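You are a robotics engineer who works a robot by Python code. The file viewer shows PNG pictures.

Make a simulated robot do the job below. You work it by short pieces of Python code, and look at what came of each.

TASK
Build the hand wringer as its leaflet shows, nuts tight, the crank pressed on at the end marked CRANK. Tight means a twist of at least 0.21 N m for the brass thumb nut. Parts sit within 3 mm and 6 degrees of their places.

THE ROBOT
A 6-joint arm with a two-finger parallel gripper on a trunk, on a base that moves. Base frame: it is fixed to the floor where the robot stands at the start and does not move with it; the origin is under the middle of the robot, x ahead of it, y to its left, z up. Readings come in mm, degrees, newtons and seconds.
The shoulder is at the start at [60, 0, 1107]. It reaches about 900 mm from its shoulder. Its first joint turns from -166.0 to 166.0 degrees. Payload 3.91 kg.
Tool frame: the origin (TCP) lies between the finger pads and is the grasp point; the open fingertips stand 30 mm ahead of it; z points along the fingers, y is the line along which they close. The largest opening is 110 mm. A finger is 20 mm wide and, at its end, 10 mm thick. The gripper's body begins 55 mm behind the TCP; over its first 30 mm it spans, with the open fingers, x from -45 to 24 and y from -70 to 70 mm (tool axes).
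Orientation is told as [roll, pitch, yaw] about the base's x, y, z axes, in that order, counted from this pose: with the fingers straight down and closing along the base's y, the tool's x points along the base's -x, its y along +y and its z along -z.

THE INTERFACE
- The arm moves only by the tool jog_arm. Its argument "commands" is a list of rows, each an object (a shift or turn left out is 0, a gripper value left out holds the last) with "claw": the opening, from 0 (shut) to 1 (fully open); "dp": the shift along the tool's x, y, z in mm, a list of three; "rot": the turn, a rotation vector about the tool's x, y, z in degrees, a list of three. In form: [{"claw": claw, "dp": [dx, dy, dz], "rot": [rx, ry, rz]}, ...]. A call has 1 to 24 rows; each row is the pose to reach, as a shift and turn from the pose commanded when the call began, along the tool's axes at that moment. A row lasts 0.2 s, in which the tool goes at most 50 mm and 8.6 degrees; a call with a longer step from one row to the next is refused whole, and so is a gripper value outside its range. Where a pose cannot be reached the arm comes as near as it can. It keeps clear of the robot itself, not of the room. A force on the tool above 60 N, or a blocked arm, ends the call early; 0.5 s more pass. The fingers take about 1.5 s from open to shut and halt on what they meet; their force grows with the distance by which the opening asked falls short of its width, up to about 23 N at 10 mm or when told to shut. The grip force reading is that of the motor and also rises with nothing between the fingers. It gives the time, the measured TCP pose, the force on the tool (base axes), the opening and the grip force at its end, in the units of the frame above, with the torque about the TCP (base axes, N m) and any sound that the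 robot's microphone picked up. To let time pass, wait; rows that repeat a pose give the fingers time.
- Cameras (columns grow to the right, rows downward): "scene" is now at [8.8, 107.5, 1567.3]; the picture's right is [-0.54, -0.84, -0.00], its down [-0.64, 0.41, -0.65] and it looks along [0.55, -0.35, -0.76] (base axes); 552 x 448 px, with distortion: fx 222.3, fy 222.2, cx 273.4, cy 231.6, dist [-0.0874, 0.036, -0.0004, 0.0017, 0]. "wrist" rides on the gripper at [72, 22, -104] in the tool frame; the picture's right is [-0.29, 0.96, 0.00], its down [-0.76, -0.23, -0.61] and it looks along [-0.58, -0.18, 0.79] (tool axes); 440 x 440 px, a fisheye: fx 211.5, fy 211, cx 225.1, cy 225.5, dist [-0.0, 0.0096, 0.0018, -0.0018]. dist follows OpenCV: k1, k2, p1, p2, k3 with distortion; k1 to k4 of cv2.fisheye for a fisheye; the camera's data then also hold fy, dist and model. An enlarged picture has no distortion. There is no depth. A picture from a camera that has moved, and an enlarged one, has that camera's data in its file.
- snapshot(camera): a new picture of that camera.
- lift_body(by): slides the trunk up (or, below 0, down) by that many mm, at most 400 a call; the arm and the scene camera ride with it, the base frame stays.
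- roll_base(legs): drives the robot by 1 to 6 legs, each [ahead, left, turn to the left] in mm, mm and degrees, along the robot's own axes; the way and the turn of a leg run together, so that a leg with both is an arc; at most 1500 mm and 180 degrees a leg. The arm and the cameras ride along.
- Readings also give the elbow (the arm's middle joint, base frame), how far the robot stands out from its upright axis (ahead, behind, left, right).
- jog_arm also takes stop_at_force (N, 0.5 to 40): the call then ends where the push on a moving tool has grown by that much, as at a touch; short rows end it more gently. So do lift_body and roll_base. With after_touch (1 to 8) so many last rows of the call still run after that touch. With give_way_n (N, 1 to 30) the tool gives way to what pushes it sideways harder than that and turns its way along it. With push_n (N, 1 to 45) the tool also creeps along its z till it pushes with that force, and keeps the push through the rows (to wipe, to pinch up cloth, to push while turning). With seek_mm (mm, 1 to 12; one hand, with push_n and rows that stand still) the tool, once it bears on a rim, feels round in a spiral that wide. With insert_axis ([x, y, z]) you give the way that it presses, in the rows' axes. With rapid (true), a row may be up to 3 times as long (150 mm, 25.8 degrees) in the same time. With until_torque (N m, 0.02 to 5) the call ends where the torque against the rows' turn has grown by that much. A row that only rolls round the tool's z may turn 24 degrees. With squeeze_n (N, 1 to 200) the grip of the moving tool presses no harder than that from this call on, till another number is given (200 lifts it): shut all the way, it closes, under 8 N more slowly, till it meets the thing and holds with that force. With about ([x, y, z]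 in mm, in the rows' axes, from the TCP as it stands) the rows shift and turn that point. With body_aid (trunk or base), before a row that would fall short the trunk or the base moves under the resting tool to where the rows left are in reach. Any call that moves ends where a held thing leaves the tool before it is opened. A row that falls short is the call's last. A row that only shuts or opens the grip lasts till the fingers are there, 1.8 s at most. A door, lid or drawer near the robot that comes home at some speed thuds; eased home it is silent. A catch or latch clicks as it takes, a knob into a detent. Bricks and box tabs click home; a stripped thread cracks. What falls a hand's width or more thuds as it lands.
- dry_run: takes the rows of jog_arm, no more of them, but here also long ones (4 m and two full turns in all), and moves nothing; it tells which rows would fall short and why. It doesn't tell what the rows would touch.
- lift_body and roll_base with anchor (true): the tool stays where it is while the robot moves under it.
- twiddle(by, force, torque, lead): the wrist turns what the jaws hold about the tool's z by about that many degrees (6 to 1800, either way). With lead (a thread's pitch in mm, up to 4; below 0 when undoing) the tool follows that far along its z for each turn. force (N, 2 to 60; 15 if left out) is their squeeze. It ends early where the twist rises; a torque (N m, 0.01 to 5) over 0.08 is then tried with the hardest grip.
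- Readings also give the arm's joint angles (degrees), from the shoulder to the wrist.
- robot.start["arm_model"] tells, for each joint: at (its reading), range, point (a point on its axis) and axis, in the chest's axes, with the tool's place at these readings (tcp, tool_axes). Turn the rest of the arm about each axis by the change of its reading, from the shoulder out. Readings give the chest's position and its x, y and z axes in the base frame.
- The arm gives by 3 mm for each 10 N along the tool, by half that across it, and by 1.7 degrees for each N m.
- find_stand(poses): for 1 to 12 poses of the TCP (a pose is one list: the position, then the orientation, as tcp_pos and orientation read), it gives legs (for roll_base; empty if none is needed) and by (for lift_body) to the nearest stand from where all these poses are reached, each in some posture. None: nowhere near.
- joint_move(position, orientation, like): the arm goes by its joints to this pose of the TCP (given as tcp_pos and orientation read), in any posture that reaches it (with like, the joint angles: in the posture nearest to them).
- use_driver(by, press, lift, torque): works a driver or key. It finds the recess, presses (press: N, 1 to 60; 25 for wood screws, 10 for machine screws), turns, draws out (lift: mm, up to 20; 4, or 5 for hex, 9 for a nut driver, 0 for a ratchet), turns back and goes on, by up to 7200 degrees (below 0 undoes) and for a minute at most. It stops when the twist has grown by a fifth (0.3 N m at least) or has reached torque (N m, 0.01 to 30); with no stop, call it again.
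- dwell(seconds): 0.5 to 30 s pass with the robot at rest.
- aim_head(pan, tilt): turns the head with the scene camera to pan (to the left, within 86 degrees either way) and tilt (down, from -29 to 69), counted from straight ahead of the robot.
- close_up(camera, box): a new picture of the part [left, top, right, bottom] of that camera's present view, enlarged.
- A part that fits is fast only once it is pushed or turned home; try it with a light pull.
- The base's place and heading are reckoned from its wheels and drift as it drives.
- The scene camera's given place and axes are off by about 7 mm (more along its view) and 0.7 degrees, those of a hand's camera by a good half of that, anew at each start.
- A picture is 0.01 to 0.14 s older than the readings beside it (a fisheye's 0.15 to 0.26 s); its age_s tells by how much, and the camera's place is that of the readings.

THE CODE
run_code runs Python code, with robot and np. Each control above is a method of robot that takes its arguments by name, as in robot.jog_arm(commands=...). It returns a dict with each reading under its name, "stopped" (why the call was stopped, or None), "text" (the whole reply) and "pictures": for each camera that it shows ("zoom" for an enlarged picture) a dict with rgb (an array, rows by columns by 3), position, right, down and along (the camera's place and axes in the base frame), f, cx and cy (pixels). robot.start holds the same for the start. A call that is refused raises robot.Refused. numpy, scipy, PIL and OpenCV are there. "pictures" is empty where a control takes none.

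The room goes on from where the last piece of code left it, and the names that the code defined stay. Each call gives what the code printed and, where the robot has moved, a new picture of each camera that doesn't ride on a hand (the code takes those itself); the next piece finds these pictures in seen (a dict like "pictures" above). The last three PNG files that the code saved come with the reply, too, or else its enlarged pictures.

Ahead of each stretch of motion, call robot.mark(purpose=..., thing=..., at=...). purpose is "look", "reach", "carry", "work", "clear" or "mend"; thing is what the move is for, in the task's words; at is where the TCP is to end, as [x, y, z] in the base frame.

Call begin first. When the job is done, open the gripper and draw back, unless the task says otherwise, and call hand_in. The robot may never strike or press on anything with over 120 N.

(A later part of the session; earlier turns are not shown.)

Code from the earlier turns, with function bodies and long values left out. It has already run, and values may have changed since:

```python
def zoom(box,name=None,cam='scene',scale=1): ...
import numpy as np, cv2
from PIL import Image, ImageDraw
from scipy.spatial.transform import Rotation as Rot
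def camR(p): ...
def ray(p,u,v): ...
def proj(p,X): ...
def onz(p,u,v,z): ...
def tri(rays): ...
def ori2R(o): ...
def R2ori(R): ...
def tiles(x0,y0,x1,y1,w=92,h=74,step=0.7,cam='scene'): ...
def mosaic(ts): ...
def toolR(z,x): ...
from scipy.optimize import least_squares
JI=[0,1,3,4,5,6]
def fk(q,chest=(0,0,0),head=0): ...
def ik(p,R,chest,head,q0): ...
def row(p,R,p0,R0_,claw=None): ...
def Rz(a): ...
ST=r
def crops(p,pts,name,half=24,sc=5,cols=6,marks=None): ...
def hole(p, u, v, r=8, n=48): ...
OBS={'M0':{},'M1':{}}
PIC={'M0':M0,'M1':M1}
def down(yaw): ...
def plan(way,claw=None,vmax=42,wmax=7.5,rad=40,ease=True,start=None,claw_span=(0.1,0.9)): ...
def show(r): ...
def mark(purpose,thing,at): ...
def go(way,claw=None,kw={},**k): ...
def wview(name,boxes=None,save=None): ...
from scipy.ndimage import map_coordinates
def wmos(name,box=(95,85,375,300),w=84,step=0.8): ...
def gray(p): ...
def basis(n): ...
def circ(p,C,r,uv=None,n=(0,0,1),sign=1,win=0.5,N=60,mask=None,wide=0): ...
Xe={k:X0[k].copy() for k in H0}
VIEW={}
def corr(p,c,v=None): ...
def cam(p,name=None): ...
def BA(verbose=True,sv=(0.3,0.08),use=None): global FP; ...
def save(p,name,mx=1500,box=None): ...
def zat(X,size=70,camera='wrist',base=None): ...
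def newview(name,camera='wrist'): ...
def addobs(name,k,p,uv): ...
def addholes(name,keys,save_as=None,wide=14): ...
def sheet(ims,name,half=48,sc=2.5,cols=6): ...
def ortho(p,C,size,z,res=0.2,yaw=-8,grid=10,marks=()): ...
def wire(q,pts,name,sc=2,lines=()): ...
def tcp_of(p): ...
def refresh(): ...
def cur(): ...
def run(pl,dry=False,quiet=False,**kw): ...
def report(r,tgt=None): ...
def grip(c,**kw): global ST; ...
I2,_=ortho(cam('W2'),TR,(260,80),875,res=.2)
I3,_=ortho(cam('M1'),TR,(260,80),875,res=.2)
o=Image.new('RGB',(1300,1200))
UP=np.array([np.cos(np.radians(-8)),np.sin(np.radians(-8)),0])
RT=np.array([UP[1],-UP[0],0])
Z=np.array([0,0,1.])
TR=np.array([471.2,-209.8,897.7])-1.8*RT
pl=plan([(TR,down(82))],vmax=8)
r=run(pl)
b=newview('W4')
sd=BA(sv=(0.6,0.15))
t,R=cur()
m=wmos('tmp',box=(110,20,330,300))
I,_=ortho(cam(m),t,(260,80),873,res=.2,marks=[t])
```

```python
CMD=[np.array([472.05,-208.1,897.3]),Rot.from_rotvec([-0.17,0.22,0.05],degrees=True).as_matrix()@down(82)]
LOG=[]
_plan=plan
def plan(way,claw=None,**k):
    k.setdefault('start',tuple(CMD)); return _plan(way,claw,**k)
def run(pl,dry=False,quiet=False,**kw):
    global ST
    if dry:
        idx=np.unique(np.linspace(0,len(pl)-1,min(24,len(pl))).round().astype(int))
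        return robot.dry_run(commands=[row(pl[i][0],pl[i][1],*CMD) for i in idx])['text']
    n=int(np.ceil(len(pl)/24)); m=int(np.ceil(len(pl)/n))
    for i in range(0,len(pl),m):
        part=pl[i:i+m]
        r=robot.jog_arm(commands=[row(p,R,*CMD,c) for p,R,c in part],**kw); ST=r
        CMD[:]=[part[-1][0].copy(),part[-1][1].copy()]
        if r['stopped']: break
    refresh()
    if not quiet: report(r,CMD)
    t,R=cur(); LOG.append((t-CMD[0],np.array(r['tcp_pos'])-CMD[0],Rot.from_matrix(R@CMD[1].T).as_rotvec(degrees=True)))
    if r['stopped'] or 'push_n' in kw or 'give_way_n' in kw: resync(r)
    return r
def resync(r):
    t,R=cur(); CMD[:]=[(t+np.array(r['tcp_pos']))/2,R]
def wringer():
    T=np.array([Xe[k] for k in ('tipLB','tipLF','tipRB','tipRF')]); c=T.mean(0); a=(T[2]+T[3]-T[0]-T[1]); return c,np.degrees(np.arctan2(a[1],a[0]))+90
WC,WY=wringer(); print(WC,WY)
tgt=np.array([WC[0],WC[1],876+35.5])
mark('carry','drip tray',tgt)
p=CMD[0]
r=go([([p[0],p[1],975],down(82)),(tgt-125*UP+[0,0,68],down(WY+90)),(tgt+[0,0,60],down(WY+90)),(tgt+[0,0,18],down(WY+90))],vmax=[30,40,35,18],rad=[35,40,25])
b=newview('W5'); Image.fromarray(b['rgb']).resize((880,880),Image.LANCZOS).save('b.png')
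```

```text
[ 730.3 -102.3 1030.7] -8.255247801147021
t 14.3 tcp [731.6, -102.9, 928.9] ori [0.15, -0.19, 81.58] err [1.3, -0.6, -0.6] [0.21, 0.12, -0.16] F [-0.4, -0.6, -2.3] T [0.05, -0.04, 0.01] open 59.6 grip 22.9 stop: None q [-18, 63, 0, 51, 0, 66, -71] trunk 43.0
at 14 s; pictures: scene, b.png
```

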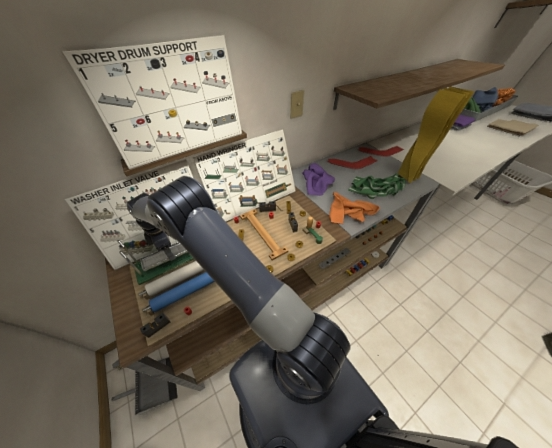

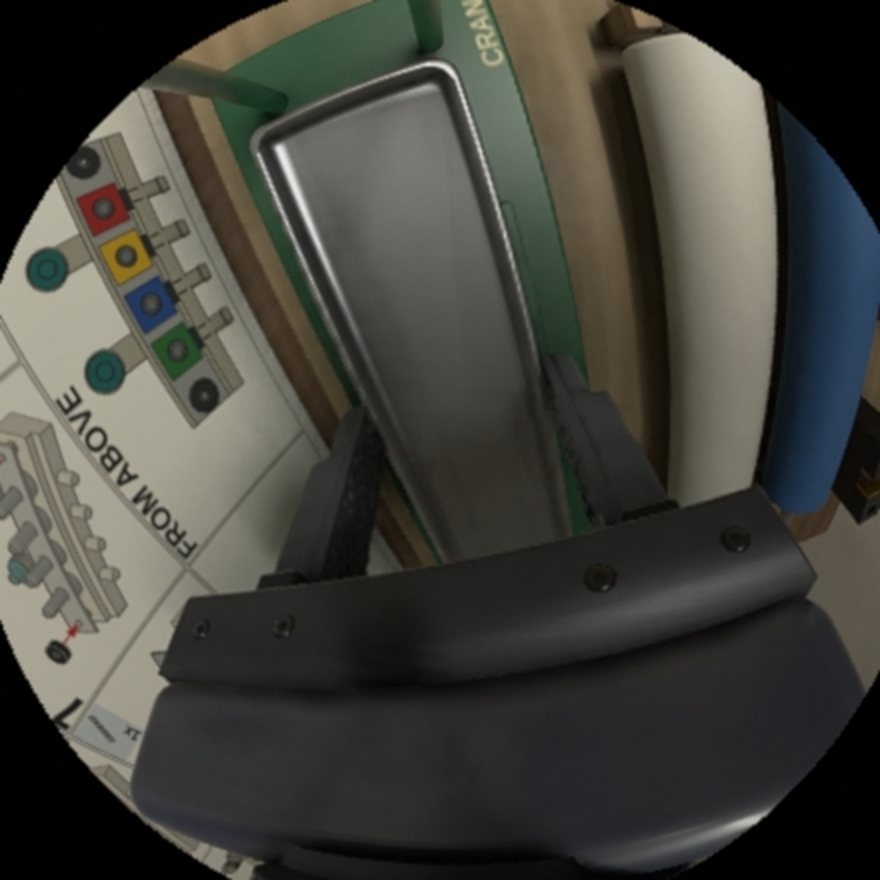

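```python
def tmpmos(box,w=84):
    m=wmos('tmp',box=box,w=w); del PIC['tmp'],OBS['tmp']; return m
def ortho_multi(C,size,z,res=.2,yaw=None,camera='wrist',name=None,tile=70,**k):
    """orthographic map built from enlarged tiles"""
    yaw=WY if yaw is None else yaw
    b=robot.snapshot(camera=camera)['pictures'][camera]
    if camera=='wrist': b['tcp']=cur()
    w,h=size; a=np.radians(yaw); up=np.array([np.cos(a),np.sin(a),0]); rt=np.array([np.sin(a),-np.cos(a),0])
    U,V=np.meshgrid(np.arange(-w/2,w/2,res),np.arange(-h/2,h/2,res)); C=np.array([C[0],C[1],z])
    X=(C+U[...,None]*rt-V[...,None]*up).reshape(-1,3); q=cam(b,name); uv=proj(q,X)
    im=cv2.remap(b['rgb'],*[uv[:,i].reshape(U.shape).astype(np.float32) for i in (0,1)],cv2.INTER_CUBIC).reshape(-1,3)
    H,W=b['rgb'].shape[:2]; st=tile*.6; cell=np.floor(uv/st).astype(int); ok=(uv[:,0]>0)&(uv[:,0]<W)&(uv[:,1]>0)&(uv[:,1]<H)
    for c in np.unique(cell[ok],axis=0):
        m=ok&(cell==c).all(1); cu,cv_=(c+.5)*st; hh=tile/2; cu=np.clip(cu,hh,W-hh); cv_=np.clip(cv_,hh,H-hh)
        try: p=zoom([cu-hh,cv_-hh,cu+hh,cv_+hh],cam=camera)
        except Exception as e: continue
        if camera=='wrist': p['tcp']=cur()
        u2=np.atleast_2d(proj(cam(p,name),X[m])); hh,ww=p['rgb'].shape[:2]; good=(u2[:,0]>1)&(u2[:,0]<ww-2)&(u2[:,1]>1)&(u2[:,1]<hh-2)
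        vals=np.stack([map_coordinates(p['rgb'][...,j].astype(float),[u2[:,1],u2[:,0]],order=1) for j in range(3)],1)
        idx=np.where(m)[0][good]; im[idx]=vals[good]
    I=Image.fromarray(im.reshape(*U.shape,3)); d=ImageDraw.Draw(I); grid=k.get('grid',10)
    if grid:
        for g in np.arange(-(w//2//grid)*grid,w/2,grid):
            for g2 in np.arange(-(h//2//grid)*grid,h/2,grid):
                x,y=(g+w/2)/res,(g2+h/2)/res; d.ellipse([x-1,y-1,x+1,y+1],fill=(255,0,255) if g==0 or g2==0 else (0,255,255))
    for m in k.get('marks',()):
        m=np.array([m[0],m[1],z])-C; x,y=(m@rt+w/2)/res,(-m@up+h/2)/res; d.line([x-8,y,x+8,y],fill=(255,255,0)); d.line([x,y-8,x,y+8],fill=(255,255,0))
    return I
UP=np.array([np.cos(np.radians(WY)),np.sin(np.radians(WY)),0]); RT=np.array([UP[1],-UP[0],0])
t,R=cur()
ortho_multi(t+60*RT,(200,130),876,res=.15,marks=[t]+[Xe[k] for k in ('tipRB','tipRF')]).save('a.png')
ortho_multi(t,(320,130),876,res=.22,camera='scene',tile=90,marks=[t]+[Xe[k] for k in ('tipRB','tipRF','tipLF','tipLB')]).save('b.png')
```

```text
at 14 s; pictures: a.png, b.png
```

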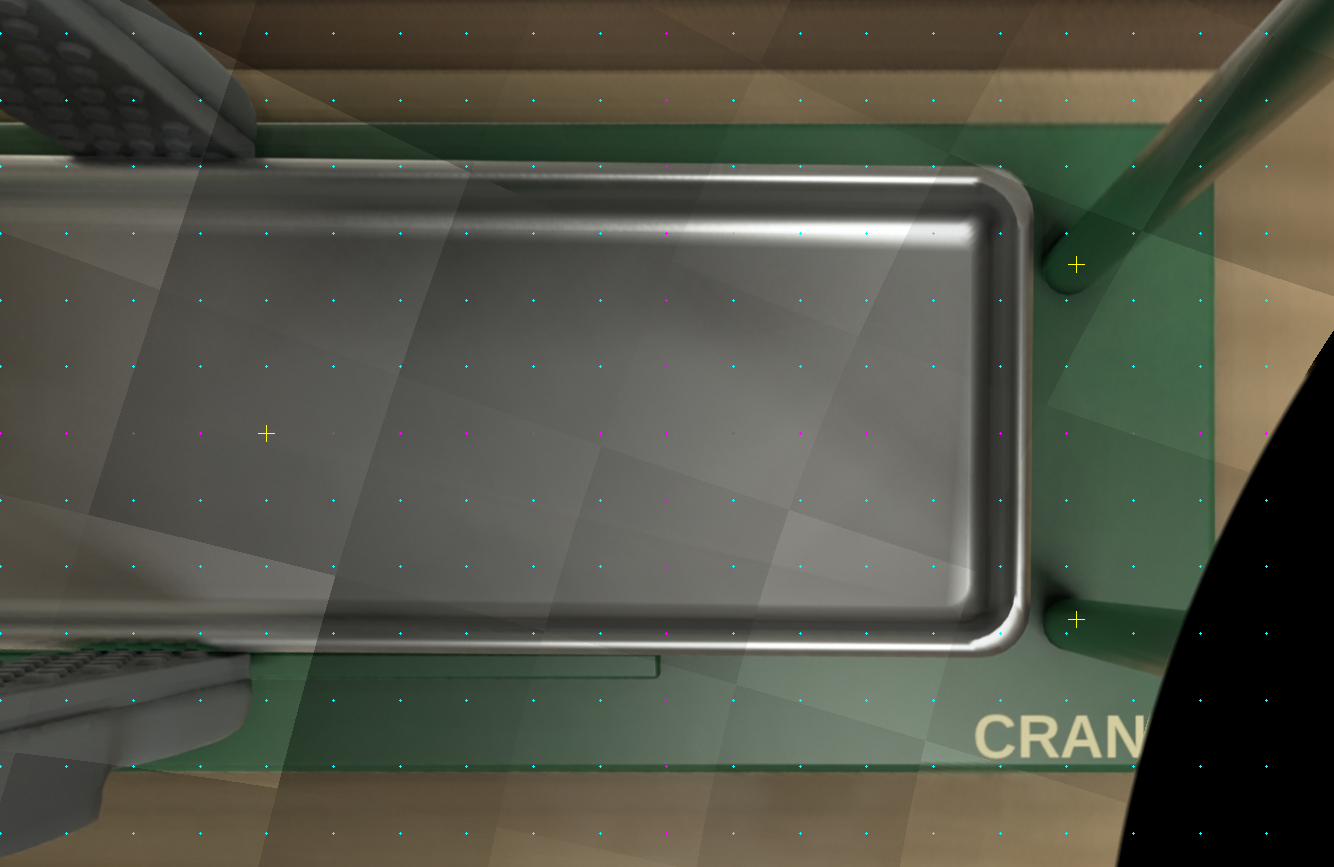

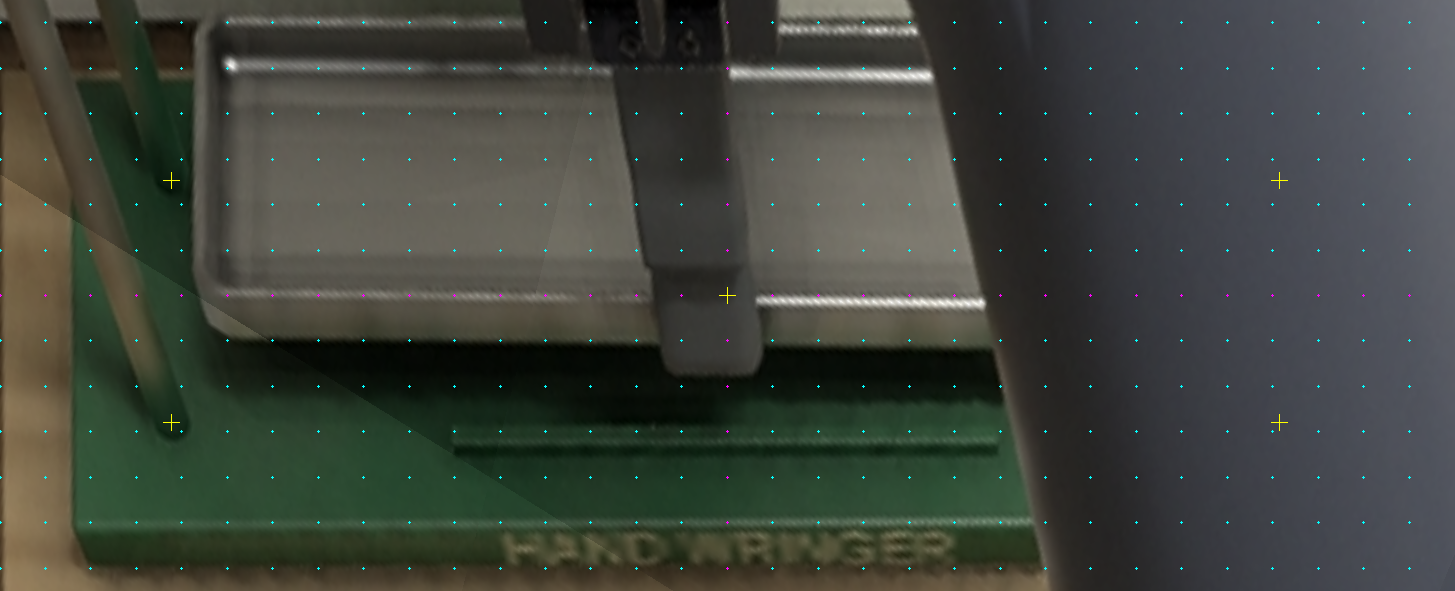

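```python
p,R=CMD; Rn=Rz(0.5)@R; p1=p-1.8*UP-0.4*RT
r=run(plan([(p1-[0,0,8],Rn),(p1-[0,0,24],Rn)],vmax=[5,2.5],rad=2,ease=False),stop_at_force=4)
t,R=cur()
ortho_multi(t+60*RT,(200,110),876,res=.15,marks=[t]).save('a.png')
ortho_multi(t-40*RT,(240,130),876,res=.17,camera='scene',tile=90,marks=[t]).save('b.png')
```

```text
t 16.2 tcp [729.2, -101.0, 912.5] ori [0.14, -0.11, 82.09] err [0.6, 0.7, 7.0] [0.13, 0.13, -0.16] F [-0.8, 0.7, -2.2] T [0.01, -0.01, -0.02] open 59.6 grip 22.9 stop: stopped in row 7: the force on the tool changed by as much as was asked; the commanded pose now lies on the row's line, as far along as the tool got q [-18, 64, 0, 52, 0, 64, -71] trunk 43.0
   > stopped in row 7: the force on the tool changed by as much as was asked; the commanded pose now lies on the row's line, as far along as the tool got
at 16 s; pictures: scene, a.png, b.png
```

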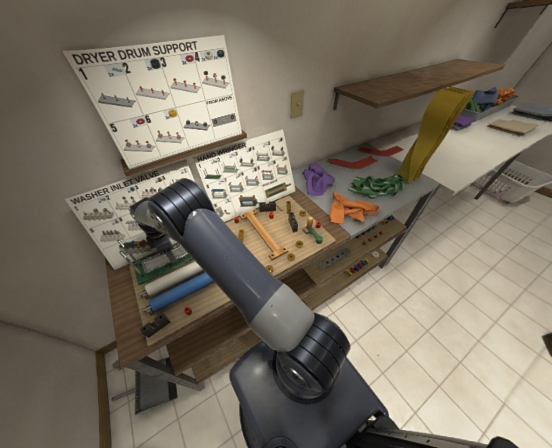

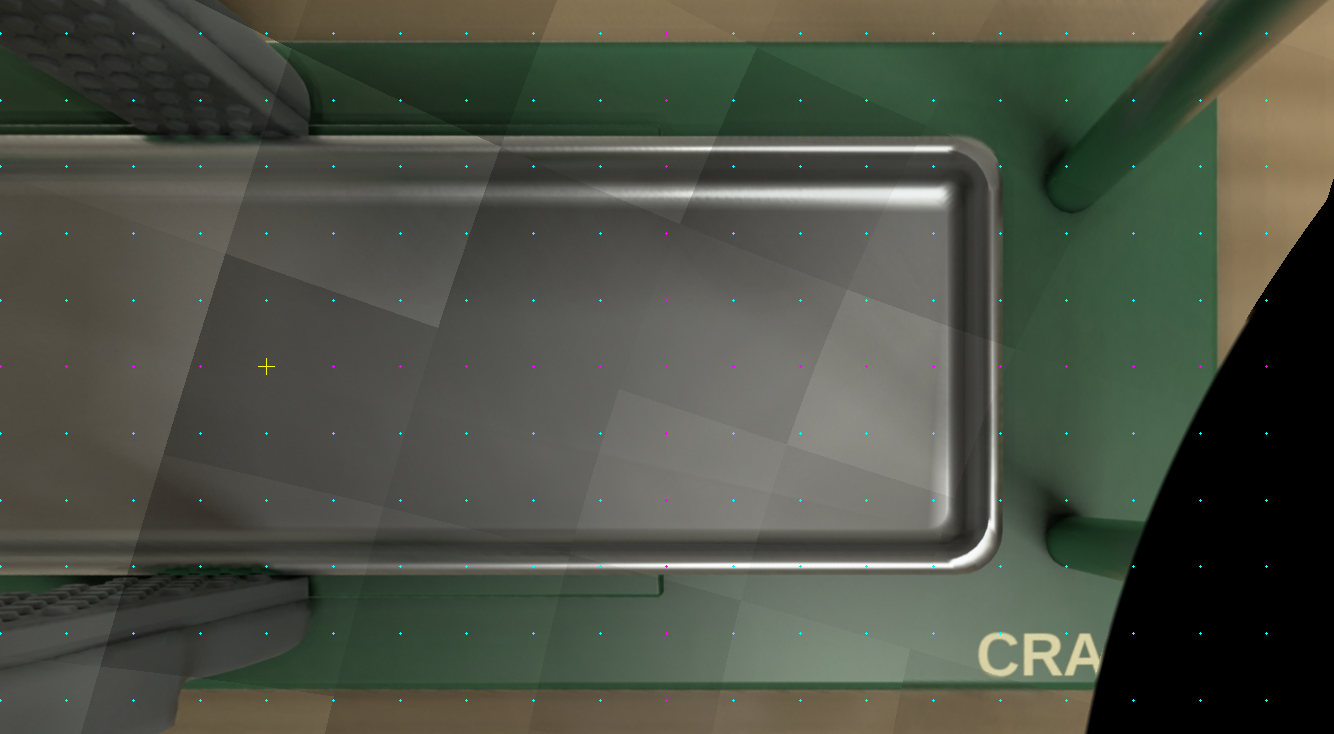

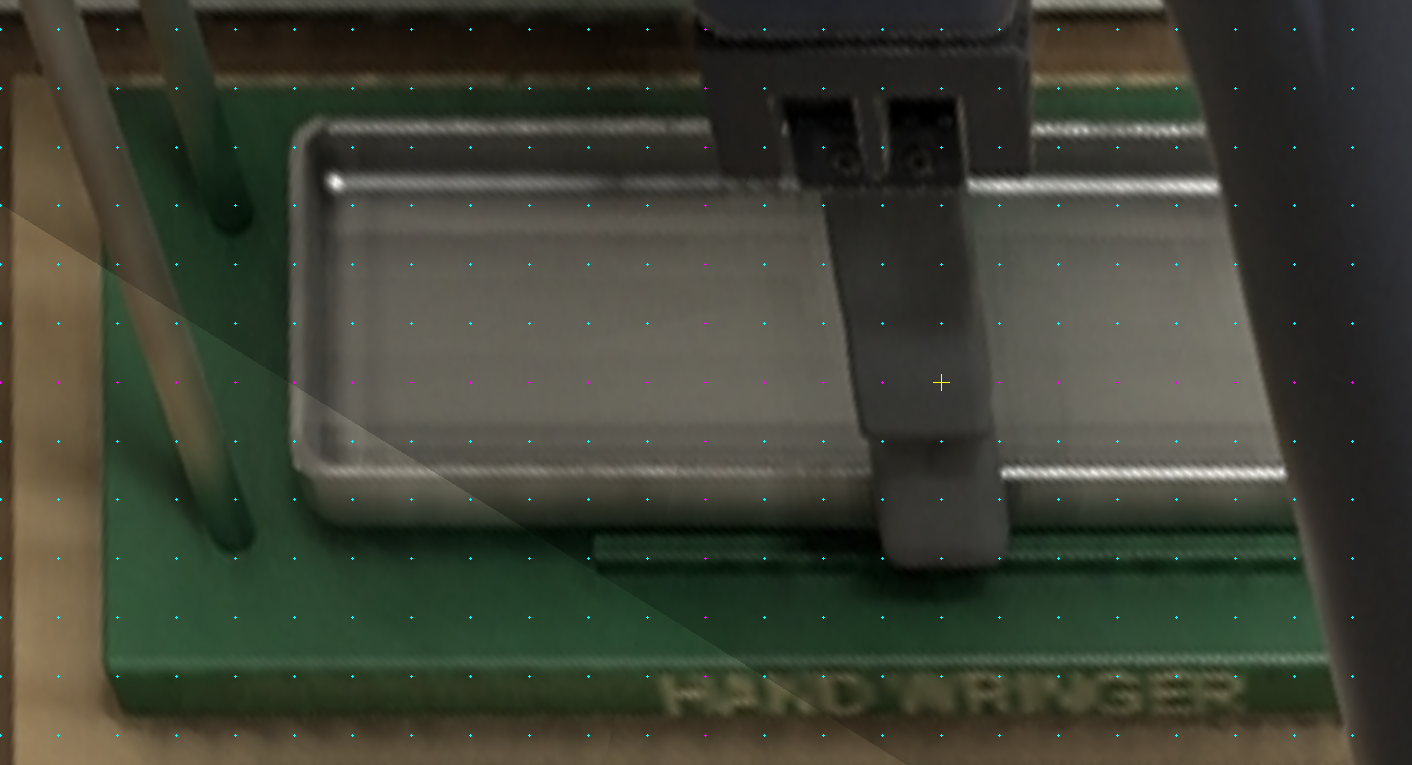

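```python
def hv(a): return np.array([np.cos(np.radians(a)),np.sin(np.radians(a)),0])
def lean(h,th):
    s,c=np.sin(np.radians(th)),np.cos(np.radians(th)); return toolR(s*hv(h)-c*Z,-c*hv(h)-s*Z)
def ang(v): return np.degrees(np.arctan2(v[1],v[0]))
def wrap(a,c=0,per=360): return (a-c+per/2)%per-per/2+c
CH=np.array([75.5,-209.6,1106.]); HD=-7.6
def qs(way,q0=None):
    q=np.array([ST['joint angles'][i] for i in JI]) if q0 is None else q0
    for p,R in way:
        q,e=ik(np.array(p,float),R,CH,HD,q); print(np.array(p,float),q,round(e,1))
c1=(Xe['b1a']+Xe['b1b'])/2; h1=wrap(ang(Xe['b1a']-Xe['b1b'])-90,0,180); Rb=lean(h1,40); print(c1,h1)
G=c1-10*Z; g1=G-22*Rb[:,2]
LC=(Xe['tipLB']+Xe['tipLF'])/2; RC=(Xe['tipRB']+Xe['tipRF'])/2; Rp=lean(WY+90,40)
qs([(g1,Rb),(LC+50*Z-22*Rp[:,2],Rp),(LC-120*Z-22*Rp[:,2],Rp),(RC+50*Z-22*Rp[:,2],Rp),(RC-120*Z-22*Rp[:,2],Rp)])
mark('clear','drip tray',CMD[0]+[0,0,60])
p,R=CMD
r=run([(p,R,0.66)],quiet=True)
mark('reach','first bearing block',g1)
pre=g1-45*Rb[:,2]+12*Z
r=go([(p+[0,0,75],R),(p+[0,0,85]-130*UP,R),(pre+[0,-15,45],lean(h1+8,34)),(pre,Rb)],claw=0.86,claw_span=(.3,1),rad=[40,60,30],vmax=[30,42,42,25])
b=newview('W6'); Image.fromarray(b['rgb']).resize((880,880),Image.LANCZOS).save('b.png')
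addholes('W6',['b1a','b1b','r1'],'a.png',wide=25)
```

```text
[513.3  49.9 905.5] 1.3573899591613525
[499.2  49.6 912.4] [-56.3  44.7 110.   82.  -28.5 -41.2] 0.0
[ 745.8    4.3 1097.5] [-16.4  53.3  47.6  40.6  70.7 -84. ] 0.0
[745.8   4.3 927.5] [-16.4  66.5  53.4  47.2  56.9 -98.7] 0.0
[ 710.8 -236.9 1097.5] [   7.5   49.5   54.5   40.    83.6 -104.2] 0.0
[ 710.8 -236.9  927.5] [   7.5   63.5   60.    43.2   69.  -117.5] 0.0
t 22.4 tcp [470.4, 48.2, 960.4] ori [-0.0, -40.02, 1.78] err [0.1, -0.7, 1.5] [-0.0, -0.02, 0.42] F [0.3, 0.1, -0.2] T [-0.03, 0.01, 0.0] open 94.7 grip 0.2 stop: None q [-60, 35, 0, 114, -85, 30, 127] trunk 43.0
b1a d [-4.9 -3.1] r 4.55 e 0.21
b1b d [-2.2 -4.7] r 4.55 e 0.21
r1 d [ 1.9 -4.1] r 4.49 e 0.09
at 22 s; pictures: scene, b.png, a.png
```

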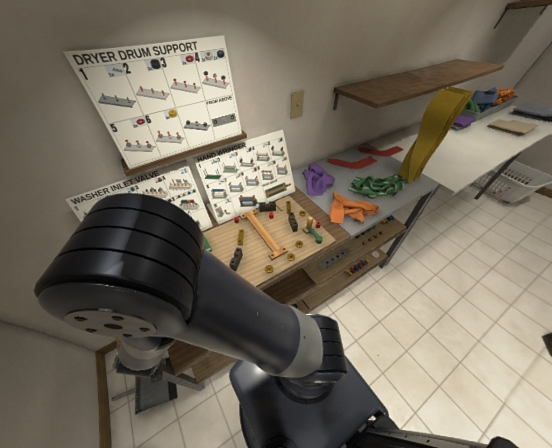

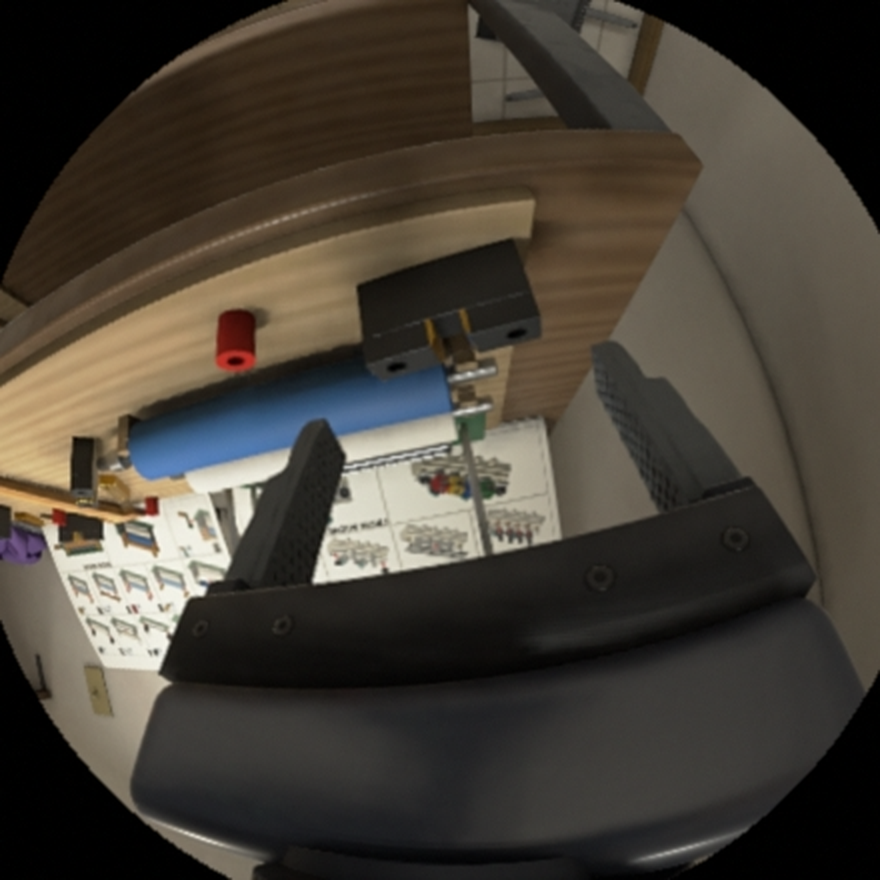

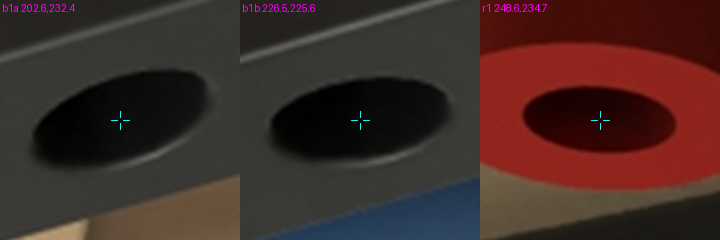

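```python
sd=BA(sv=(0.7,0.15),verbose=True)
def truepose(name):
    p=PIC[name]; v=VIEW.get(name,np.zeros(6)); t,R=p['tcp']; return t+v[:3],Rot.from_rotvec(v[3:],degrees=True).as_matrix()@R
print(truepose('W6')[0]-CMD[0])
c1=(Xe['b1a']+Xe['b1b'])/2; h1=wrap(ang(Xe['b1a']-Xe['b1b'])-90,0,180); Rb=lean(h1,40); print(c1,h1)
G=c1-10*Z; g1=G-22*Rb[:,2]
WC,WY=wringer(); LC=(Xe['tipLB']+Xe['tipLF'])/2; RC=(Xe['tipRB']+Xe['tipRF'])/2; Rp=lean(WY+90,40); print(WC,WY,LC,RC)
def qpath(pl,every=1):
    q=np.array([ST['joint angles'][i] for i in JI]); out=[]
    for p,R,c in pl:
        q,e=ik(p,R,CH,HD,q); out.append(np.r_[p,q,e])
    out=np.array(out); print('rows',len(pl),'max step',np.abs(np.diff(out[:,3:9],axis=0)).max(0),'min',out[:,3:9].min(0),'max',out[:,3:9].max(0),'err',out[:,-1].max().round(1)); return out
hov=LC+(33.5+14)*Z-22*Rp[:,2]
o=qpath(plan([(g1,Rb),(g1+70*Z,lean(h1,40)),(np.array([630,20,1095]),lean(50,40)),(hov+15*Z,Rp),(hov,Rp)]))
mark('reach','first bearing block',g1)
pl=plan([(g1-12*Rb[:,2]+2*Z,Rb),(g1,Rb)],vmax=[22,10],rad=6); pl.append((g1,Rb,0.0))
r=run(pl)
```

```text
M0 pose [-0.5, 1.89, -0.5, 0.02, -0.0, -0.02] rms 0.25 []
M1 pose [0.01, 0.01, 0.05, -0.0, -0.0, -0.0] rms 0.19 []
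W1 pose [-0.05, -0.26, -0.41, 0.08, 0.04, -0.19] rms 0.08 []
W2 pose [0.99, 0.93, -1.16, -0.04, -0.09, 0.09] rms 0.12 []
W3 pose [-0.18, -0.26, 1.19, 0.09, 0.04, 0.04] rms 0.08 []
W4 pose [-0.31, -0.49, -0.33, -0.02, -0.06, 0.0] rms 0.03 []
W6 pose [-0.33, 0.14, 0.76, -0.06, 0.0, -0.0] rms 0.02 []
finger [-0.1 -0.3]
finger [-0.9 -1.9]
finger [ 0.1 -0.3]
finger [0.1 0.5]
finger [1.1 0.1]
finger [ 0.2 -0.7]
finger [-0.8 -0. ]
finger [0.7 1.9]
S [-4.26, -1.21, -2.76, 0.52, -0.79, 0.68, -0.18] 
W [-2.57, -5.01, 6.02, 0.01, -0.34, 0.54, 0.15] sd [0.34, 0.54, 0.96, 0.13, 0.11, 0.1, 0.24] FP [ 9.4 29.7  0.8]
[-0.3 -0.6  2.3]
[513.8  49.6 905.3] 1.318043188889007
[ 730.5 -102.7 1030.3] -8.292915354256934 [ 748.1   17.8 1030.3] [ 712.9 -223.2 1030.3]
rows 15 max step [ 5.1  5.8 10.5 47.6  9.3 56.3] min [-58.4  26.6  47.8 -90.7   9.  -84.3] max [-16.3  53.4 112.5  41.8  70.9 132.6] err 0.0
t 24.8 tcp [500.9, 47.5, 913.2] ori [-0.13, -39.92, 1.26] err [1.3, -1.8, 1.0] [-0.1, 0.08, -0.14] F [0.5, 0.3, 0.2] T [0.04, -0.03, 0.01] open 75.8 grip 23.2 stop: None q [-56, 44, 0, 110, -98, 28, 138] trunk 43.0
at 25 s; pictures: scene
```

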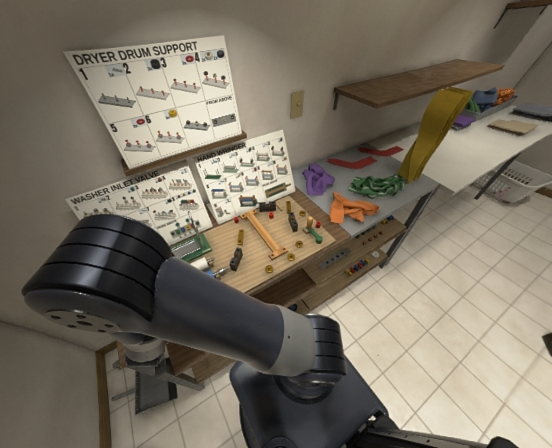

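```python
from scipy.ndimage import gaussian_filter1d
def toolcam(p):
    """the calibrated wrist picture, placed in the tool frame"""
    q=cam(p); t,R=p['tcp']; q=dict(q); q['position']=R.T@(q['position']-t)
    for k in ('right','down','along'): q[k]=R.T@q[k]
    return q
def seg(a,b,n=24,trim=.08):
    a=np.array(a,float); b=np.array(b,float); s=np.linspace(trim,1-trim,n)[:,None]; d=(b-a)/np.linalg.norm(b-a)
    return a+s*(b-a),np.tile(d,(n,1))
def arc(c,r,n=40,a0=0,a1=360,ax=((1,0,0),(0,1,0))):
    t=np.radians(np.linspace(a0,a1,n,endpoint=False))[:,None]; u,v=np.array(ax,float)
    return np.array(c,float)+r*(np.cos(t)*u+np.sin(t)*v),-np.sin(t)*u+np.cos(t)*v
def edges(q,P,T,W,smooth=0):
    g=gray(q); uv=np.atleast_2d(proj(q,P)); t=np.atleast_2d(proj(q,P+.05*T))-uv; n=np.stack([t[:,1],-t[:,0]],1); n/=np.linalg.norm(n,axis=1)[:,None]
    rr=np.arange(-W,W+.01,.2); t/=np.linalg.norm(t,axis=1)[:,None]; G=0
    for k in range(3):
        S=sum(map_coordinates(g[...,k],[uv[:,1,None]+n[:,1,None]*rr+o*t[:,1,None],uv[:,0,None]+n[:,0,None]*rr+o*t[:,0,None]],order=1,mode='nearest') for o in (-1.5,0,1.5))/3
        G=G+gaussian_filter1d(np.sqrt(S+4),3,axis=1,order=1,mode='nearest')**2
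    G=np.sqrt(G)*np.exp(-.5*(rr/(W*1.0))**2); i=G.argmax(1); H,Wd=g.shape[:2]
    ok=(uv[:,0]>2)&(uv[:,0]<Wd-3)&(uv[:,1]>2)&(uv[:,1]<H-3)&(G.max(1)>.008)
    return uv+n*rr[i][:,None],n,ok
def fitmodel(qs_,model,x0,sig,Ws=(14,8,4,3),name=None,sc=2):
    """model(x,q)->(P,T) edge points and tangents; x fitted with a prior"""
    x=np.array(x0,float); sig=np.array(sig,float)
    if isinstance(qs_,dict): qs_=[qs_]
    for W in Ws:
        D=[edges(q,*model(x,q),W) for q in qs_]
        def f(y):
            out=[(((np.atleast_2d(proj(q,model(y,q)[0]))-e)*n).sum(1))[ok]/max(.6,W/5) for q,(e,n,ok) in zip(qs_,D)]
            return np.concatenate(out)
        def ff(y):
            e=f(y); return np.r_[np.sign(e)*np.sqrt(np.log1p(e**2))*.5,(y-x0)/sig]
        s=least_squares(ff,x,x_scale=sig); x=s.x
    sd=np.sqrt(np.diag(np.linalg.inv(s.jac.T@s.jac))); e=f(x)*max(.6,W/5)
    if name:
        ims=[]
        for q,(ee,n,ok) in zip(qs_,D):
            im=wire(q,[],None,sc); d=ImageDraw.Draw(im)
            for a in np.atleast_2d(proj(q,model(x,q)[0])): u,v=(a+.5)*sc-.5; d.ellipse([u-1,v-1,u+1,v+1],fill=(0,255,255))
            ims.append(im)
        o=Image.new('RGB',(sum(i.width for i in ims),max(i.height for i in ims))); u=0
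        for i in ims: o.paste(i,(u,0)); u+=i.width
        if o.width>1600: o=o.resize((1600,int(o.height*1600/o.width)),Image.LANCZOS)
        o.save(name)
    return x,sd,float(np.median(np.abs(e))),float(np.mean(np.abs(e)<1.5))
def cat(L): return np.concatenate([a for a,b in L]),np.concatenate([b for a,b in L])
def posed(L,x,p0,R0_):
    P,T=cat(L); R=R0_@Rot.from_rotvec(x[3:6],degrees=True).as_matrix(); return P@R.T+p0+R0_@x[:3],T@R.T
def pose_of(x,p0,R0_): return p0+R0_@x[:3],R0_@Rot.from_rotvec(x[3:6],degrees=True).as_matrix()
# block frame: origin top centre, x away from the hand, y along the holes, z up
def blk_lean(x,q,p0,R0_):
    L,Wd,H,S=x[6:10]; l,w=L/2,Wd/2
    E=[seg((-w,-l,-H),(-w,l,-H),40),seg((-w,-l,-H),(-w,-l,-22),10),seg((-w,l,-H),(-w,l,-22),10),seg((-w,-l,0),(-w,-12,0),14),seg((-w,12,0),(-w,l,0),14),seg((w,-l,0),(w,-12,0),12),seg((w,12,0),(w,l,0),12),arc((0,S/2,0),4.55),arc((0,-S/2,0),4.55)]
    return posed(E,x,p0,R0_)
def inhand_lean(name='a.png',dims=None):
    Rb_=lean(0,40); p0=Rb_.T@(10*Z+22*Rb_[:,2]); R0_=Rb_.T
    t,R=cur(); p=zat(t+R@(p0+R0_@[0,0,-18]),170); q=toolcam(p)
    x,sd,e,fr=fitmodel(q,lambda x,q:blk_lean(x,q,p0,R0_),[0]*6+(dims or [76,20,44,54]),[3,1,3,1,1.5,1]+([.01]*4 if dims else [.3,1,1,.4]),Ws=(12,8,5,3,2),name=name,sc=2.5)
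    print(x.round(2).tolist(),sd.round(2).tolist(),round(e,2),round(fr,2)); return pose_of(x,p0,R0_)
HB=inhand_lean()
hov=LC+(33.5+14)*Z-22*Rp[:,2]
for way in ([(g1+150*Z+[10,0,0],lean(h1,40)),(np.array([640,20,1110]),lean(35,40)),(hov+15*Z,Rp),(hov,Rp)],
            [(g1+60*Z,lean(h1,40)),(np.array([610,30,1090]),lean(15,40)),(np.array([680,10,1120]),lean(55,40)),(hov+15*Z,Rp),(hov,Rp)],
            [(g1+60*Z,lean(h1,36)),(np.array([600,30,1060]),lean(20,25)),(np.array([680,10,1120]),lean(60,32)),(hov+15*Z,Rp),(hov,Rp)]):
    o=qpath(plan(way))
```

```text
[0.75, -0.21, -2.3, 0.28, 0.07, 0.01, 75.94, 20.6, 43.97, 54.22] [0.61, 0.11, 0.17, 0.16, 0.42, 0.45, 0.27, 0.59, 0.26, 0.27] 0.2 1.0
rows 17 max step [ 5.5  6.2  7.2 23.5  7.5 31.5] min [-56.1  22.5  47.8 -91.9  19.3 -84.3] max [-16.3  53.4 110.1  40.7  71.1 131.7] err 0.0
rows 16 max step [ 4.5  6.1  8.1 19.7  7.9 27. ] min [-56.2  26.7  47.8 -91.5  20.7 -84.3] max [-16.3  53.4 110.3  40.7  71.2 131.5] err 0.0
rows 15 max step [ 5.8  6.3  8.  23.1  7.9 33.7] min [-55.7  30.   47.8 -87.8  24.3 -84.3] max [-16.3  53.4 109.8  40.7  71.2 127.3] err 0.0
at 25 s; pictures: a.png
```

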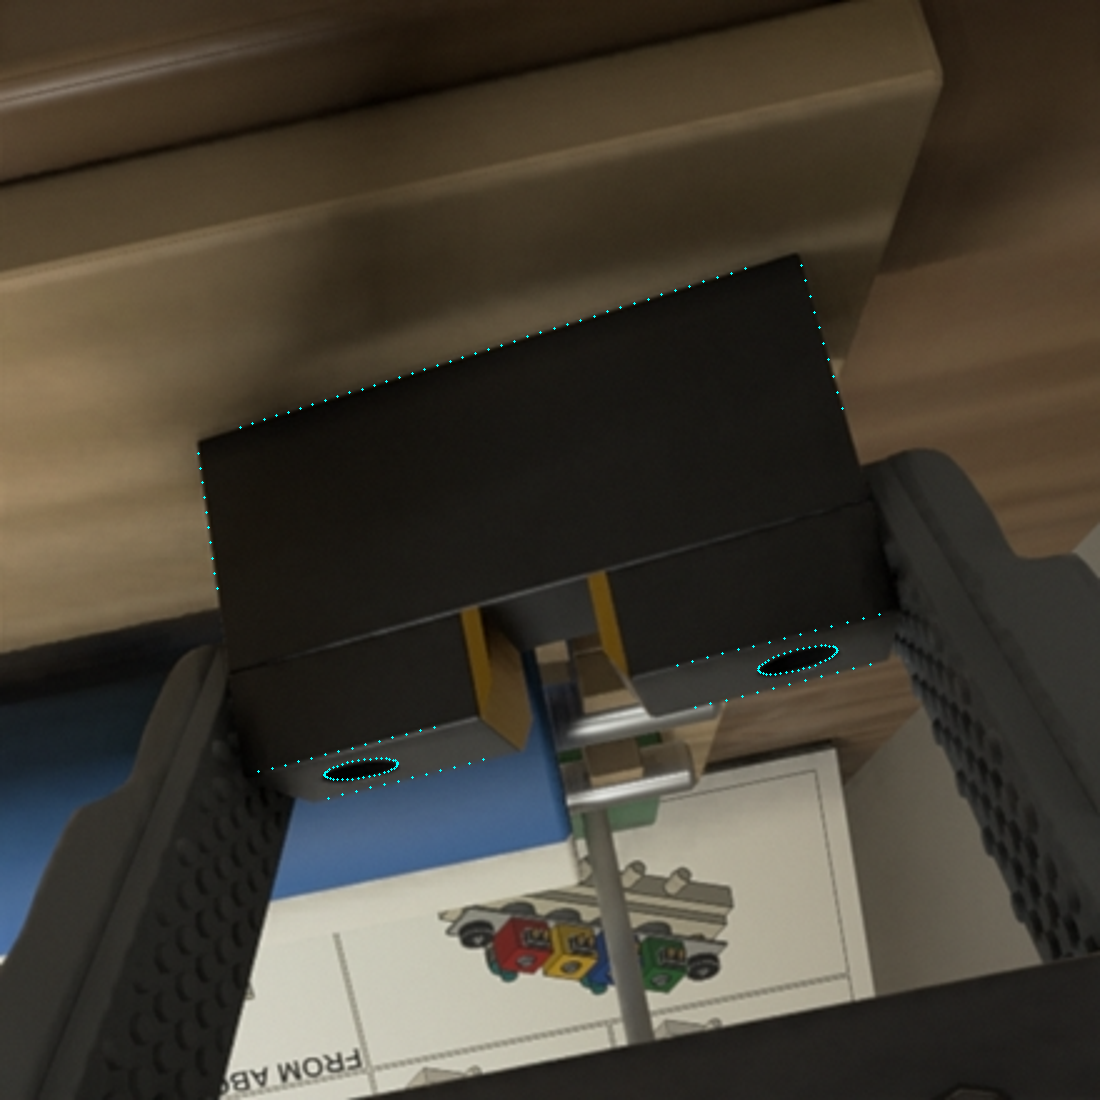

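```python
BD=[76,20.2,44,54.1]
HB=inhand_lean(None,BD)
def toolfor(pw,Rw,H): 
    R=Rw@H[1].T; return pw-R@H[0],R
hov=toolfor(LC+(44+8)*Z,Rz(WY+90),HB); print(hov[0],R2ori(hov[1]))
mark('carry','first bearing block',hov[0]-162*Z)
g=CMD[0].copy()
r=go([(g+60*Z,lean(h1,40)),(np.array([610,30,1090]),lean(15,40)),(np.array([680,10,1125]),lean(55,40)),(hov[0]+22*Z,hov[1]),hov],wmax=6,vmax=[28,40,40,30,14],rad=[40,50,40,18])
b=newview('W7'); Image.fromarray(b['rgb']).resize((880,880),Image.LANCZOS).save('b.png')
HB2=inhand_lean('a.png',BD)
p=zat(LC,92,'scene'); wire(cam(p),[Xe['tipLB'],Xe['tipLF']],'c.png')
```

```text
[0.43, -0.21, -2.23, 0.29, -0.12, 0.07, 76.0, 20.2, 44.0, 54.1] [0.24, 0.09, 0.08, 0.14, 0.27, 0.39, 0.01, 0.01, 0.01, 0.01] 0.2 1.0
[ 745.7    3.4 1091.4] [ -0.4 -39.9  81.9]
t 29.9 tcp [744.4, 4.6, 1094.5] ori [-0.13, -40.05, 81.51] err [-1.2, 1.2, 3.2] [0.19, 0.17, -0.21] F [-0.3, -0.5, 0.5] T [-0.02, -0.01, 0.01] open 75.8 grip 22.7 stop: None q [-16, 53, 0, 49, 41, 70, -84] trunk 43.0
[0.66, -0.13, -2.38, 0.11, 0.66, -0.08, 76.0, 20.2, 44.0, 54.1] [0.25, 0.09, 0.08, 0.14, 0.3, 0.41, 0.01, 0.01, 0.01, 0.01] 0.18 1.0
at 30 s; pictures: scene, b.png, a.png, c.png
```

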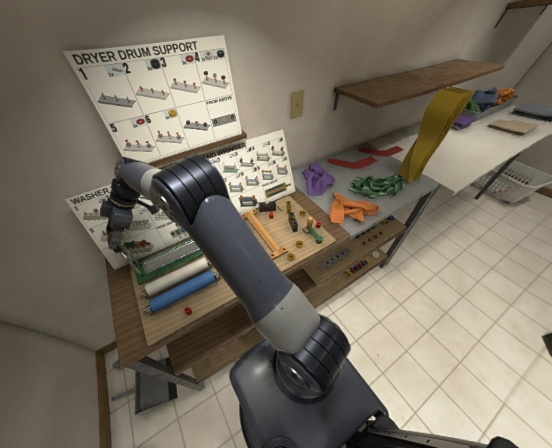

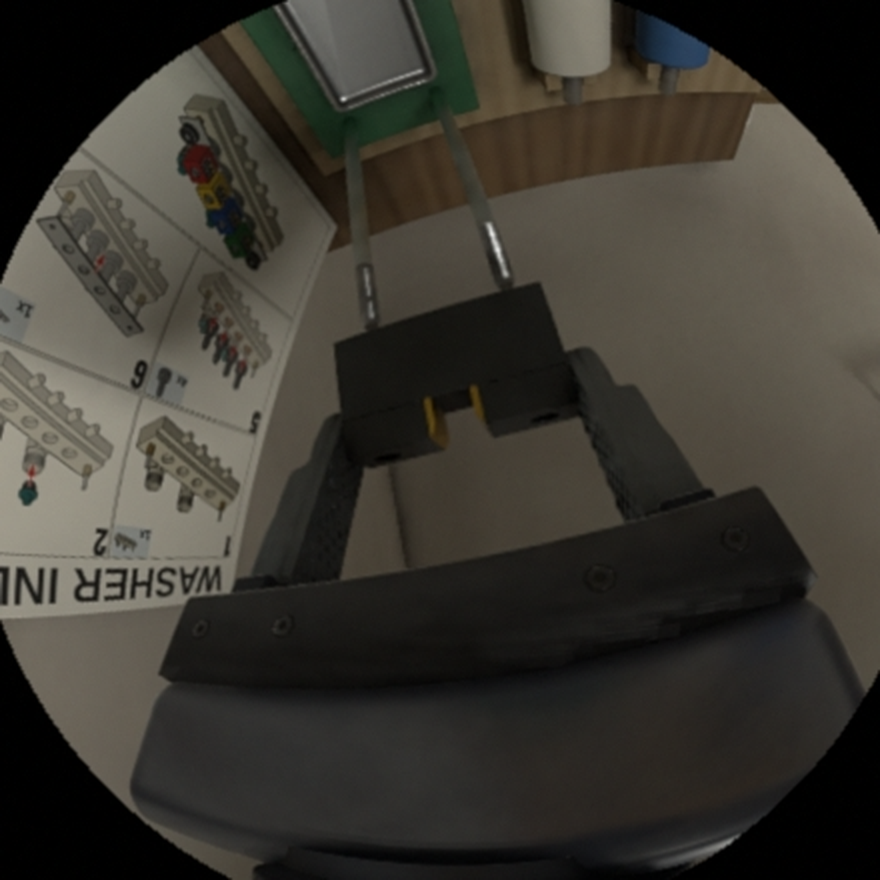

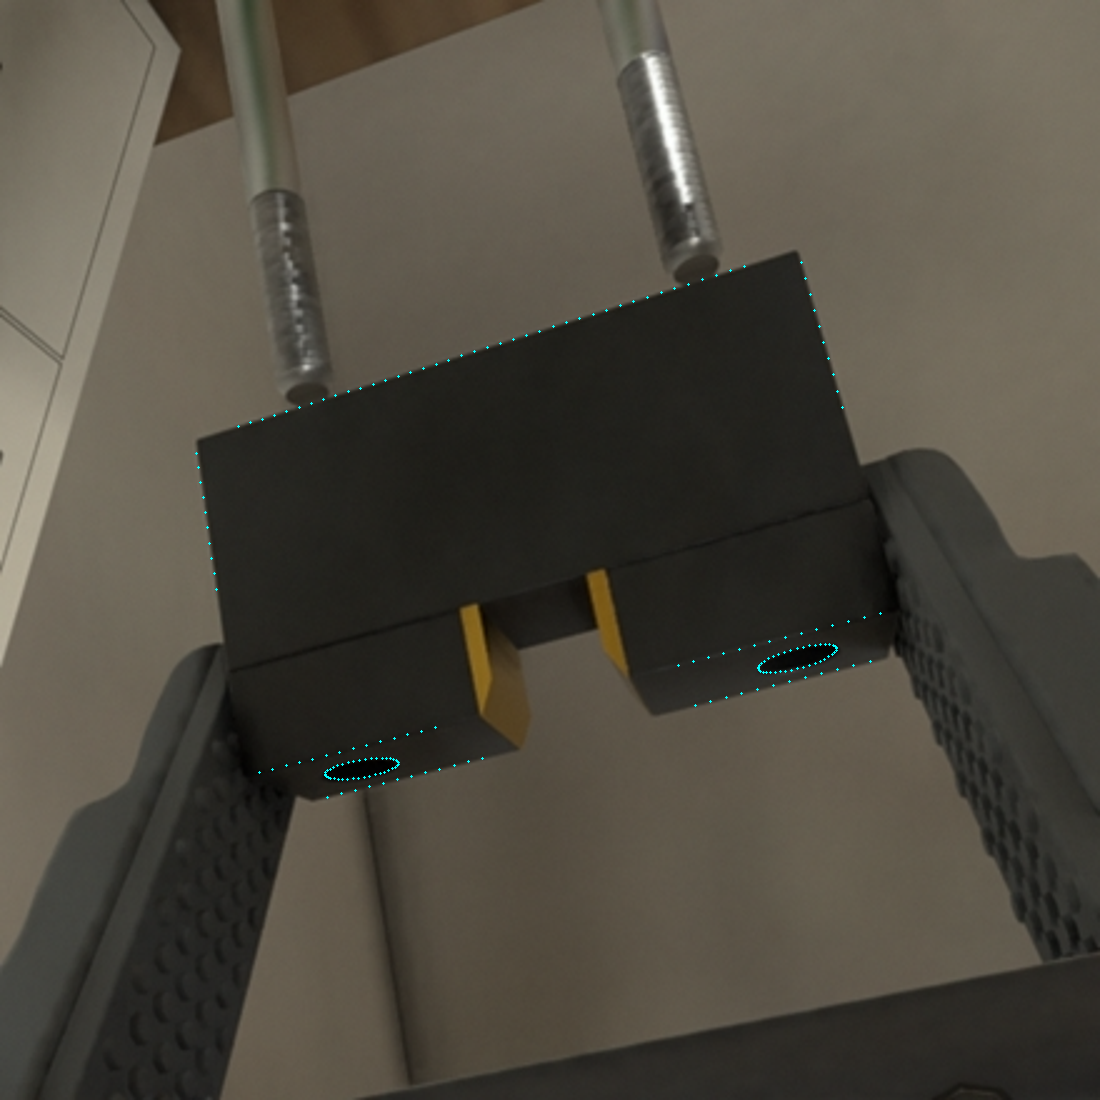

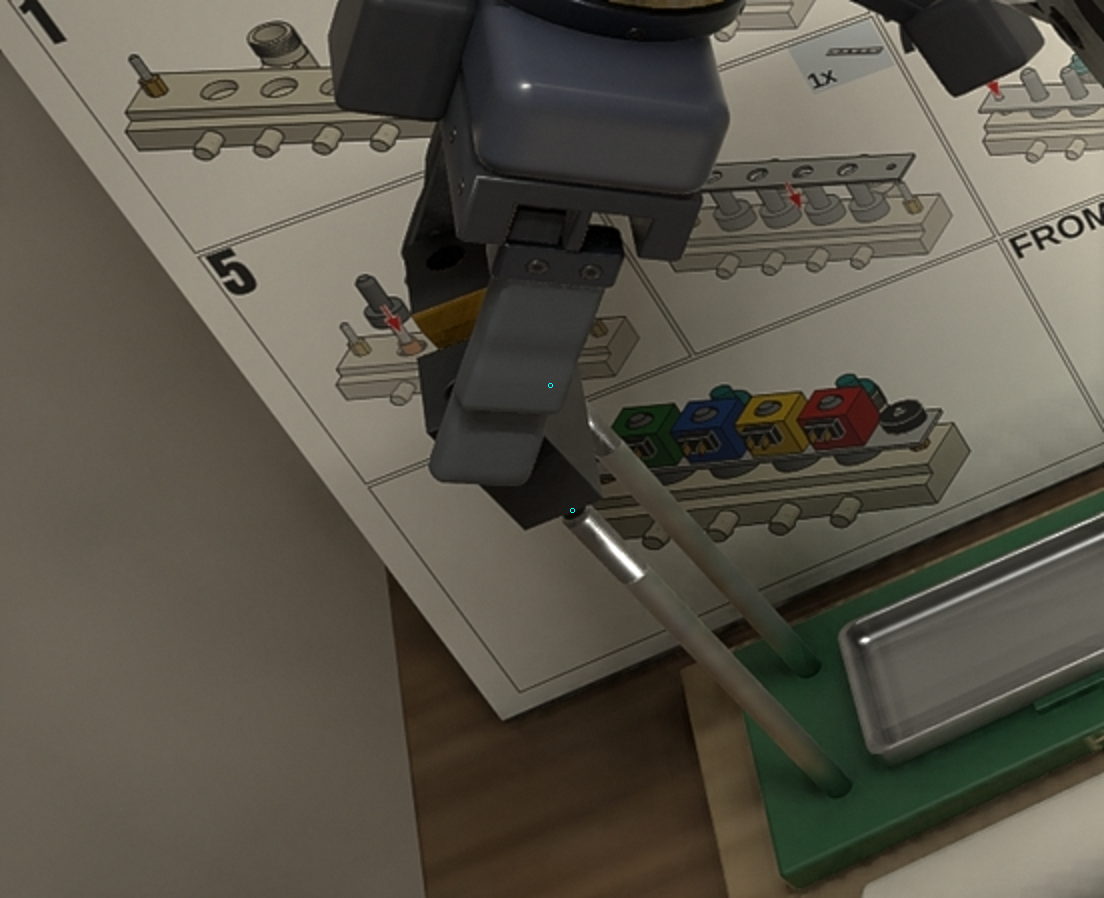

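```python
def cyl_sil(q,a,b,r,n=24):
    a=np.array(a,float); b=np.array(b,float); d=(b-a)/np.linalg.norm(b-a); v=np.array(q['position'])-a; v-=d*(v@d); D=np.linalg.norm(v); v/=D; w=np.cross(d,v)
    c=r/D; s=np.sqrt(1-c*c); return [seg(a+r*(c*v+k*s*w),b+r*(c*v+k*s*w),n,0) for k in (-1,1)]
def rodpair(x,q,p0,R0_,spans,tips=True,feet=None):
    p,R=pose_of(x,p0,R0_); E=[]; S,r,rt=x[6:9]
    for k in (-1,1):
        a=p+R@[0,k*S/2,0]
        for s0,s1,dr in spans: E+=cyl_sil(q,a-s0*R[:,2],a-s1*R[:,2],r+dr,int((s1-s0)/2)+4)
        if tips: E.append(arc(a,rt,24,ax=(R[:,0],R[:,1])))
    return cat(E)
def fitpair(C,yaw,spans,pics,name='a.png',tips=True,sig=(3,3,3,.15,.15,.5,.02,.1,.2)):
    t,R=cur(); p0=R.T@(C-t); R0_=R.T@Rz(yaw)
    x,sd,e,fr=fitmodel([toolcam(p) for p in pics],lambda x,q:rodpair(x,q,p0,R0_,spans,tips),[0]*6+[54.1,4,2.9],sig,Ws=(12,8,5,3,2),name=name)
    print('rods',x.round(2).tolist(),sd.round(2).tolist(),round(e,2),round(fr,2)); return pose_of(x,p0,R0_)
pics=[zat(LC-22*Z,110),zat(LC-90*Z,100)]
RP=fitpair(LC,WY+90,[(3,23,-.05),(28,60,0),(60,135,0)],pics)
def rel(H,RP,off):
    d=RP[1].T@(H[0]+H[1]@off-RP[0]); a=Rot.from_matrix(RP[1].T@H[1]).as_rotvec(degrees=True); print('part vs rods',d.round(2).tolist(),a.round(2).tolist()); return d,a
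rel(HB2,RP,[0,0,-44]); rel(HB,RP,[0,0,-44])
```

```text
rods [3.13, 1.76, -1.19, 0.24, -0.04, 0.11, 54.1, 4.0, 2.76] [0.16, 0.04, 0.14, 0.03, 0.1, 0.24, 0.02, 0.02, 0.08] 0.17 0.99
part vs rods [-2.31, -0.22, 12.24] [-0.23, 0.65, -0.47]
part vs rods [-1.94, -0.17, 12.39] [-0.05, -0.13, -0.32]
at 30 s; pictures: a.png
```

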